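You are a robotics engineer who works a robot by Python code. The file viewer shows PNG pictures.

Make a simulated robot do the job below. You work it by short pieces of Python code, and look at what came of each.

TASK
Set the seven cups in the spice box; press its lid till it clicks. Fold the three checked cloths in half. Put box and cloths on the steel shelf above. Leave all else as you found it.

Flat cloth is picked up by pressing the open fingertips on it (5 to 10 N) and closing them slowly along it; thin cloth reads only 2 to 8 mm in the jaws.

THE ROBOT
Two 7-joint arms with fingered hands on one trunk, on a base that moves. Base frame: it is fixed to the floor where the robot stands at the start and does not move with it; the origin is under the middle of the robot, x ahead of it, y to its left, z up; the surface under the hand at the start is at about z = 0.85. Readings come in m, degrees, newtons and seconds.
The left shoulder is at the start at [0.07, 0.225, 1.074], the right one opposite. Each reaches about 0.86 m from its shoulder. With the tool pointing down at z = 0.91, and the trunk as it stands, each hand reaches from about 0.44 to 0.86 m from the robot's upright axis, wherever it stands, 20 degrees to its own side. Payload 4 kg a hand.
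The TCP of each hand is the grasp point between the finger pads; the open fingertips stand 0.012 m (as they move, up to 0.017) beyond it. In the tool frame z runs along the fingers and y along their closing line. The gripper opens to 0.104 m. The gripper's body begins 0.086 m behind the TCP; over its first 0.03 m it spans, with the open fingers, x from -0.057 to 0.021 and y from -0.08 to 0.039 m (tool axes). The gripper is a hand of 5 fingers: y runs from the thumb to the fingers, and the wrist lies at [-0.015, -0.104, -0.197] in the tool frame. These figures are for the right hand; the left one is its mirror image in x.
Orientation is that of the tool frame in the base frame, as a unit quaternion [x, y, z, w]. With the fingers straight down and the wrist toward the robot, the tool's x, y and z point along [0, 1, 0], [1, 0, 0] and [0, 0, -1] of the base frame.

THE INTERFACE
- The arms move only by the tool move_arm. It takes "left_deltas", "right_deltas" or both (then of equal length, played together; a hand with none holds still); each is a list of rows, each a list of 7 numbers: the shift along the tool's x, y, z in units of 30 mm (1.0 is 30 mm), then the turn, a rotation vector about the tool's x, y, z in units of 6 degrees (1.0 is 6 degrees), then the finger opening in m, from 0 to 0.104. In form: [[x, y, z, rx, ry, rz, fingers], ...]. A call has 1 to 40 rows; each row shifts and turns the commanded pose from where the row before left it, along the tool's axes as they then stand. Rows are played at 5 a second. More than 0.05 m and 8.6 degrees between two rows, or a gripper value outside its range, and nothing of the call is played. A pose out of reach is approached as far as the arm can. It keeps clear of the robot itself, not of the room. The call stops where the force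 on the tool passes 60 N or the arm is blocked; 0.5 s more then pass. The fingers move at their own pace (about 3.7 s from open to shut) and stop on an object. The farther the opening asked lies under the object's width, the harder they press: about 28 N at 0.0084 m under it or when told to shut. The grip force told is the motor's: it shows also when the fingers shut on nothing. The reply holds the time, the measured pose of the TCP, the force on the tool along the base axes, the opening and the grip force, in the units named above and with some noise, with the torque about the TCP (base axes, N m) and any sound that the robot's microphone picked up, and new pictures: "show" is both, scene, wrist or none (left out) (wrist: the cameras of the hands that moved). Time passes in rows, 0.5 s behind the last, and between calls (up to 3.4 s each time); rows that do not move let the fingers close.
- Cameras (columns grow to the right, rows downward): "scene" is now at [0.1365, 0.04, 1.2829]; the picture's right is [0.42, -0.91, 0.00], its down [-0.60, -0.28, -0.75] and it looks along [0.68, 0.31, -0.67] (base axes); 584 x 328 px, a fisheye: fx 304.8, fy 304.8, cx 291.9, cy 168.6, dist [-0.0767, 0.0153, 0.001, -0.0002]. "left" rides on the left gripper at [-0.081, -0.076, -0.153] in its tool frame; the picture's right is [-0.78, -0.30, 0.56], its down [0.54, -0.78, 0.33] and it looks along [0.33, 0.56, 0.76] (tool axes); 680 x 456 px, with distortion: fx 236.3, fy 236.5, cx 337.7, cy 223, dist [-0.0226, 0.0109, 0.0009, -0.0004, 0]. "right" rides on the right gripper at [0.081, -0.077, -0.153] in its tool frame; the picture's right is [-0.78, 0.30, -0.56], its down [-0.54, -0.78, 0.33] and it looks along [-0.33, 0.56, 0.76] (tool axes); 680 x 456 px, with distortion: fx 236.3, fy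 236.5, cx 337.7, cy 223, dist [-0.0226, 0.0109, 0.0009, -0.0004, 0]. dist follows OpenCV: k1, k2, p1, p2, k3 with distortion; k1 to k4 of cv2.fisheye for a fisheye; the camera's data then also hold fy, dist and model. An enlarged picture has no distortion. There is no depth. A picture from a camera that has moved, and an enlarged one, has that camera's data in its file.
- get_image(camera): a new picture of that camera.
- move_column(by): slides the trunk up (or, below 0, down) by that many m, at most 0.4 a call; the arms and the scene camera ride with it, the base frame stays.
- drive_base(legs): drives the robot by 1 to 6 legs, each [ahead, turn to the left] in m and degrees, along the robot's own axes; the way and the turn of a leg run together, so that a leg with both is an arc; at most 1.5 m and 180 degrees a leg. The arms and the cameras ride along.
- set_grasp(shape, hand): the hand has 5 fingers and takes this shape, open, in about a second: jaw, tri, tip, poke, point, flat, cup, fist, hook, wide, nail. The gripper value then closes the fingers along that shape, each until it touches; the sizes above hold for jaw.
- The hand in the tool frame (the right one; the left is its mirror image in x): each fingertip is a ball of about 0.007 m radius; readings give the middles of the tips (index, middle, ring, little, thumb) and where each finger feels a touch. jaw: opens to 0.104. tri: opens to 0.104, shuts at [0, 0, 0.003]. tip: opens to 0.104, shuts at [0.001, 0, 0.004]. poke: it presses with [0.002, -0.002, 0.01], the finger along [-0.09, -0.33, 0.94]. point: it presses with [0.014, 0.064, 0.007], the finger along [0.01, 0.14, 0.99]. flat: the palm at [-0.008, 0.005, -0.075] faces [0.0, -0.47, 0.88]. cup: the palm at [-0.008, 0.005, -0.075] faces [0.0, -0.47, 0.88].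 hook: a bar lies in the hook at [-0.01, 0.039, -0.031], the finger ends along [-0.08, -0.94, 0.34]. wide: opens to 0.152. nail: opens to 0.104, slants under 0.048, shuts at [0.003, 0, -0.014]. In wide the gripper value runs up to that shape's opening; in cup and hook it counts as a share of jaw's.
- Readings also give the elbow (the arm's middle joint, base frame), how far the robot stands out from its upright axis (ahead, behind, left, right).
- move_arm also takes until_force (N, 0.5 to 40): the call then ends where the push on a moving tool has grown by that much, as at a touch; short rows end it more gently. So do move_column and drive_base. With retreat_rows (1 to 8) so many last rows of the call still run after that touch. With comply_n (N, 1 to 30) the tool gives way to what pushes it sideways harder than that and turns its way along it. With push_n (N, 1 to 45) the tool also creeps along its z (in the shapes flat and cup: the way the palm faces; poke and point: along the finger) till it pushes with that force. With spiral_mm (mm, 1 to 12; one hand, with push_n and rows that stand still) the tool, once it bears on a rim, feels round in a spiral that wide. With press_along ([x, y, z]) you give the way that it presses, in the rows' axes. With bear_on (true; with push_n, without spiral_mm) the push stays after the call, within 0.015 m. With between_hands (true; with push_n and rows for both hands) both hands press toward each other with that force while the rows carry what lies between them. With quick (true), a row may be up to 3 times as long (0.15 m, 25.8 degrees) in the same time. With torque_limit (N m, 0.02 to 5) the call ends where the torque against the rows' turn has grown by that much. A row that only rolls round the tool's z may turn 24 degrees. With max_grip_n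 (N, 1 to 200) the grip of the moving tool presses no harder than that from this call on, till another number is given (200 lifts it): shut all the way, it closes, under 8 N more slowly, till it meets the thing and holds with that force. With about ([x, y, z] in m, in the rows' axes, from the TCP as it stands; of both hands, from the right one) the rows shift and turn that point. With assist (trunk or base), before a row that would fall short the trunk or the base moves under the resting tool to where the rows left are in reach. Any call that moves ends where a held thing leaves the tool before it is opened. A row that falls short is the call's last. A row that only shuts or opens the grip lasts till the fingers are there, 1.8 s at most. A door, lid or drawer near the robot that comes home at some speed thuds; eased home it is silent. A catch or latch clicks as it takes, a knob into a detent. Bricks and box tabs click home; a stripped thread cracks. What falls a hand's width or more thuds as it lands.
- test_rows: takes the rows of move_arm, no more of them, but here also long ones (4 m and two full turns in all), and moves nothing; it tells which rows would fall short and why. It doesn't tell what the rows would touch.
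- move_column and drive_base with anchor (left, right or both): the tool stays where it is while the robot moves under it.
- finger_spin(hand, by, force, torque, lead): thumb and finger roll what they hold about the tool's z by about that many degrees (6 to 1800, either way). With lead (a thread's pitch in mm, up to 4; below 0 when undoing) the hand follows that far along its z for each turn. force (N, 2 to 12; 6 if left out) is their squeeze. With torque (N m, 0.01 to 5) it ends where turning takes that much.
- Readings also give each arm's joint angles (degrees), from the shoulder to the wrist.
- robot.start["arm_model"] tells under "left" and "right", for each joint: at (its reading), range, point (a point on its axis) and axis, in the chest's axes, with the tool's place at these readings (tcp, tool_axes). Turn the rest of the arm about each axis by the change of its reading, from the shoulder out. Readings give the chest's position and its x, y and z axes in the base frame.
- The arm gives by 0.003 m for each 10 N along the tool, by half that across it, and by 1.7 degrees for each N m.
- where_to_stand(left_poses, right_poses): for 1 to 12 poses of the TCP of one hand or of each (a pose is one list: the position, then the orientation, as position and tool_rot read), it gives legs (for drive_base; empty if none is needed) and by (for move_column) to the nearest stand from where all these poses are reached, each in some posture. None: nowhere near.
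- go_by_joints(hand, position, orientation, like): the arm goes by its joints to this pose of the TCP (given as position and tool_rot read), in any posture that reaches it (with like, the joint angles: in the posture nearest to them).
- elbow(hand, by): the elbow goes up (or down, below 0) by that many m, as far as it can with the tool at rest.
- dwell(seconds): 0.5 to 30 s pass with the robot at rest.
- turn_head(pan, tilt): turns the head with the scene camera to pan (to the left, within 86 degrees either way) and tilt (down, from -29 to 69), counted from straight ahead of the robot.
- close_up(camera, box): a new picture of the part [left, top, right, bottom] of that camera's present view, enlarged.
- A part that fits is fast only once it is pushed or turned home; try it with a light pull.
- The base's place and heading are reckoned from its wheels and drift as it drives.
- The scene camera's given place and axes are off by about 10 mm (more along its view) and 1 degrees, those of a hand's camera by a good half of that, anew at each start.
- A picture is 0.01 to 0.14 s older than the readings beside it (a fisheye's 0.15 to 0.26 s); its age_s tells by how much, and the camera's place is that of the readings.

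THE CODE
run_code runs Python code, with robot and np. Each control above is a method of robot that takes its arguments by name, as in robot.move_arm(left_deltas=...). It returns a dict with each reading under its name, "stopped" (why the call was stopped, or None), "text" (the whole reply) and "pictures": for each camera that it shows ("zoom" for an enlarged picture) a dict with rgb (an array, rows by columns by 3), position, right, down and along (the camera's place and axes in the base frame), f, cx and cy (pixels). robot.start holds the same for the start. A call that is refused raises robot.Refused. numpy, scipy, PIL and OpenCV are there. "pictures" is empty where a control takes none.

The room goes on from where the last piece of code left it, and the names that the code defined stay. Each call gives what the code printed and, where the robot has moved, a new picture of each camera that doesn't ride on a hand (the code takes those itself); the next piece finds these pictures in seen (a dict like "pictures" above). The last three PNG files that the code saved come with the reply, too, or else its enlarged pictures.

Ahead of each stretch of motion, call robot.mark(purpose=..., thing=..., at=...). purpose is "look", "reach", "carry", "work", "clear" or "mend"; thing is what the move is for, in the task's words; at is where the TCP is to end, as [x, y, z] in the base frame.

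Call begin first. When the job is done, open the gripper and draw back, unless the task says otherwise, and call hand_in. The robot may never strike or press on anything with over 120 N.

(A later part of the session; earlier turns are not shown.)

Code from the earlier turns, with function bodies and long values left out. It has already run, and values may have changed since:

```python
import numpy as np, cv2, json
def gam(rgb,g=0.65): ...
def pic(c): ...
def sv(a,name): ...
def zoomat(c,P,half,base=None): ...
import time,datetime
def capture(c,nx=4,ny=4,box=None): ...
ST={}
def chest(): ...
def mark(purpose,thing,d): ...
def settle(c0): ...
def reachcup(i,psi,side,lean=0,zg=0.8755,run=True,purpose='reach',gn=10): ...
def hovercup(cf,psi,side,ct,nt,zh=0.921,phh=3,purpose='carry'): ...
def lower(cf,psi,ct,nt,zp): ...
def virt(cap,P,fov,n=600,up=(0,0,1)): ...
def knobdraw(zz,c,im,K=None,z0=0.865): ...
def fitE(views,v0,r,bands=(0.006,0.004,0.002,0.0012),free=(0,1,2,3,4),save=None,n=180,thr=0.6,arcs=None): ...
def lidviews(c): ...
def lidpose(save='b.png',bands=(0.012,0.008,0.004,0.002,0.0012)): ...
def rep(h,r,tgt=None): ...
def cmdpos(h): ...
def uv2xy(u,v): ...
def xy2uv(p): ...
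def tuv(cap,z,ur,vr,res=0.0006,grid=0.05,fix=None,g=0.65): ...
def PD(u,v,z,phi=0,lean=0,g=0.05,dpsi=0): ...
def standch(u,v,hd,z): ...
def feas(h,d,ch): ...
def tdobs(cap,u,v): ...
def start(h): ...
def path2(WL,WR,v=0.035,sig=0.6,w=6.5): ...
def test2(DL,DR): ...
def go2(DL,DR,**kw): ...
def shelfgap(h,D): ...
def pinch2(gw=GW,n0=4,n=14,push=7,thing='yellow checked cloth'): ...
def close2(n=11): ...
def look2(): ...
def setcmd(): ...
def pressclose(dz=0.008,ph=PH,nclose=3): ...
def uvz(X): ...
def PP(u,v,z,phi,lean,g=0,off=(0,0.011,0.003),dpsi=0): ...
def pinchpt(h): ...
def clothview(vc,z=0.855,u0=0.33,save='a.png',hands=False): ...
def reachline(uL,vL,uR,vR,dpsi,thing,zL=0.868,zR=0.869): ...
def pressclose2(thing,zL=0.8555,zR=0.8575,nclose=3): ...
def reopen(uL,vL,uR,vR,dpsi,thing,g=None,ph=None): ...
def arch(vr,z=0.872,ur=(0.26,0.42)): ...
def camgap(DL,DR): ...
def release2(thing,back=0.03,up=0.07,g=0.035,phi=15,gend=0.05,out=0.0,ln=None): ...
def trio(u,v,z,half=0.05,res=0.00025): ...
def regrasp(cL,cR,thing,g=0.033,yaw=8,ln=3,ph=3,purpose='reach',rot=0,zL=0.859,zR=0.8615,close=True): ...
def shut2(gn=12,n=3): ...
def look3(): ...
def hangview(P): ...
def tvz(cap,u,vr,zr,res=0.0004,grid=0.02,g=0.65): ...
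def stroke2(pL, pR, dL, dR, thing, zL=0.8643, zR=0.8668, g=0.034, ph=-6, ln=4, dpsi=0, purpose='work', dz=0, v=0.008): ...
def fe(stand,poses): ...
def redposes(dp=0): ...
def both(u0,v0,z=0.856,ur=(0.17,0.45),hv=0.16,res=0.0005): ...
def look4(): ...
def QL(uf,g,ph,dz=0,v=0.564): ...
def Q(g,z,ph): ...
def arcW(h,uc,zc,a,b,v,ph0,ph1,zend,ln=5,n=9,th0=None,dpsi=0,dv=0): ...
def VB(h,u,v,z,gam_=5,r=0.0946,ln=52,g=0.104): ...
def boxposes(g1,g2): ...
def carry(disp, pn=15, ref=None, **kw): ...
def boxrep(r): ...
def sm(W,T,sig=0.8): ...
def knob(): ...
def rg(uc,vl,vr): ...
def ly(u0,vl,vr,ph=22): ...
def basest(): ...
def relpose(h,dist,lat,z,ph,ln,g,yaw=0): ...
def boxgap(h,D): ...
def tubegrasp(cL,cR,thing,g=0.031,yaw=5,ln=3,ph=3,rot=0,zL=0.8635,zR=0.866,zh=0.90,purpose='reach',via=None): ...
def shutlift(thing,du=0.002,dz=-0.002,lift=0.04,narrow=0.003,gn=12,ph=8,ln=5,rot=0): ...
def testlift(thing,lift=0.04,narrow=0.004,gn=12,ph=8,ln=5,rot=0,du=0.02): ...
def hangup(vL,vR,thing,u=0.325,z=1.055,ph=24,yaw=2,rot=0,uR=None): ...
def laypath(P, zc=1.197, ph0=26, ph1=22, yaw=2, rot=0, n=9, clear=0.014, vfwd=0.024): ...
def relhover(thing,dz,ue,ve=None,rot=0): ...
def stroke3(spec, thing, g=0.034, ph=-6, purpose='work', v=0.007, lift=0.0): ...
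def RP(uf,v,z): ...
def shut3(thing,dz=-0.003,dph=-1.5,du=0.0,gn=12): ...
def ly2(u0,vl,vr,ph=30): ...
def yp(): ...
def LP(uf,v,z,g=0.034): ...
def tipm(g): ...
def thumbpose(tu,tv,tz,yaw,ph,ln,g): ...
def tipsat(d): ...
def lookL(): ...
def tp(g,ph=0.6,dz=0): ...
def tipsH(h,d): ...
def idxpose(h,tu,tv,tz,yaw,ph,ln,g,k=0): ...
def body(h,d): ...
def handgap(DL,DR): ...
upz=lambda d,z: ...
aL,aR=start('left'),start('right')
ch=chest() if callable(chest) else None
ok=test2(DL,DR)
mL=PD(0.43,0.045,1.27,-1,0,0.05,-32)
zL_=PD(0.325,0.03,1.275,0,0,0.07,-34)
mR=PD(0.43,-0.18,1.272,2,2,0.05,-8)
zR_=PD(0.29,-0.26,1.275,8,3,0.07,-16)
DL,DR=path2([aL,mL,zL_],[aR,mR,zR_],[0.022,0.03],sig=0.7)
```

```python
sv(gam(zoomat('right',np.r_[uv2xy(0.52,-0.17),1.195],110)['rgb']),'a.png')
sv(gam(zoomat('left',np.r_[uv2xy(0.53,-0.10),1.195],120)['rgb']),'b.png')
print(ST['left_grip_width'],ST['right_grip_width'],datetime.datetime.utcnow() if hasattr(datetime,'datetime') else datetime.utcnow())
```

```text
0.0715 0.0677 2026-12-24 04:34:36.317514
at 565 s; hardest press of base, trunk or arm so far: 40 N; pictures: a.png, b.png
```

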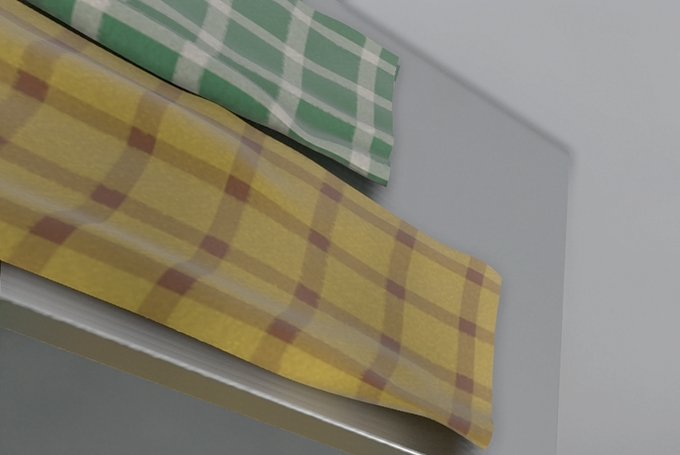

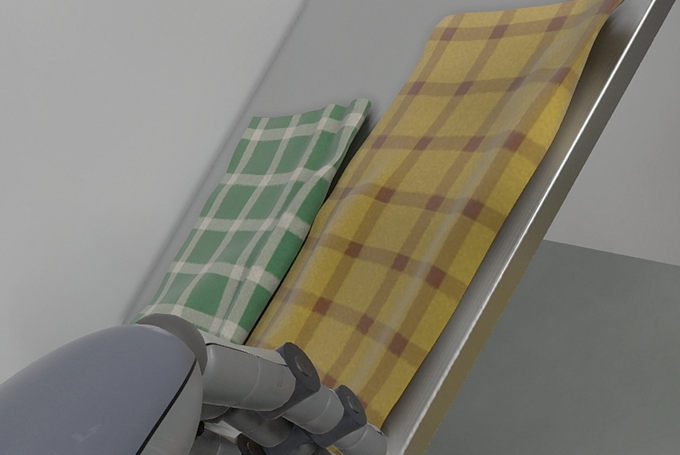

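Request:
hand_in()

```text
Handed in.
```

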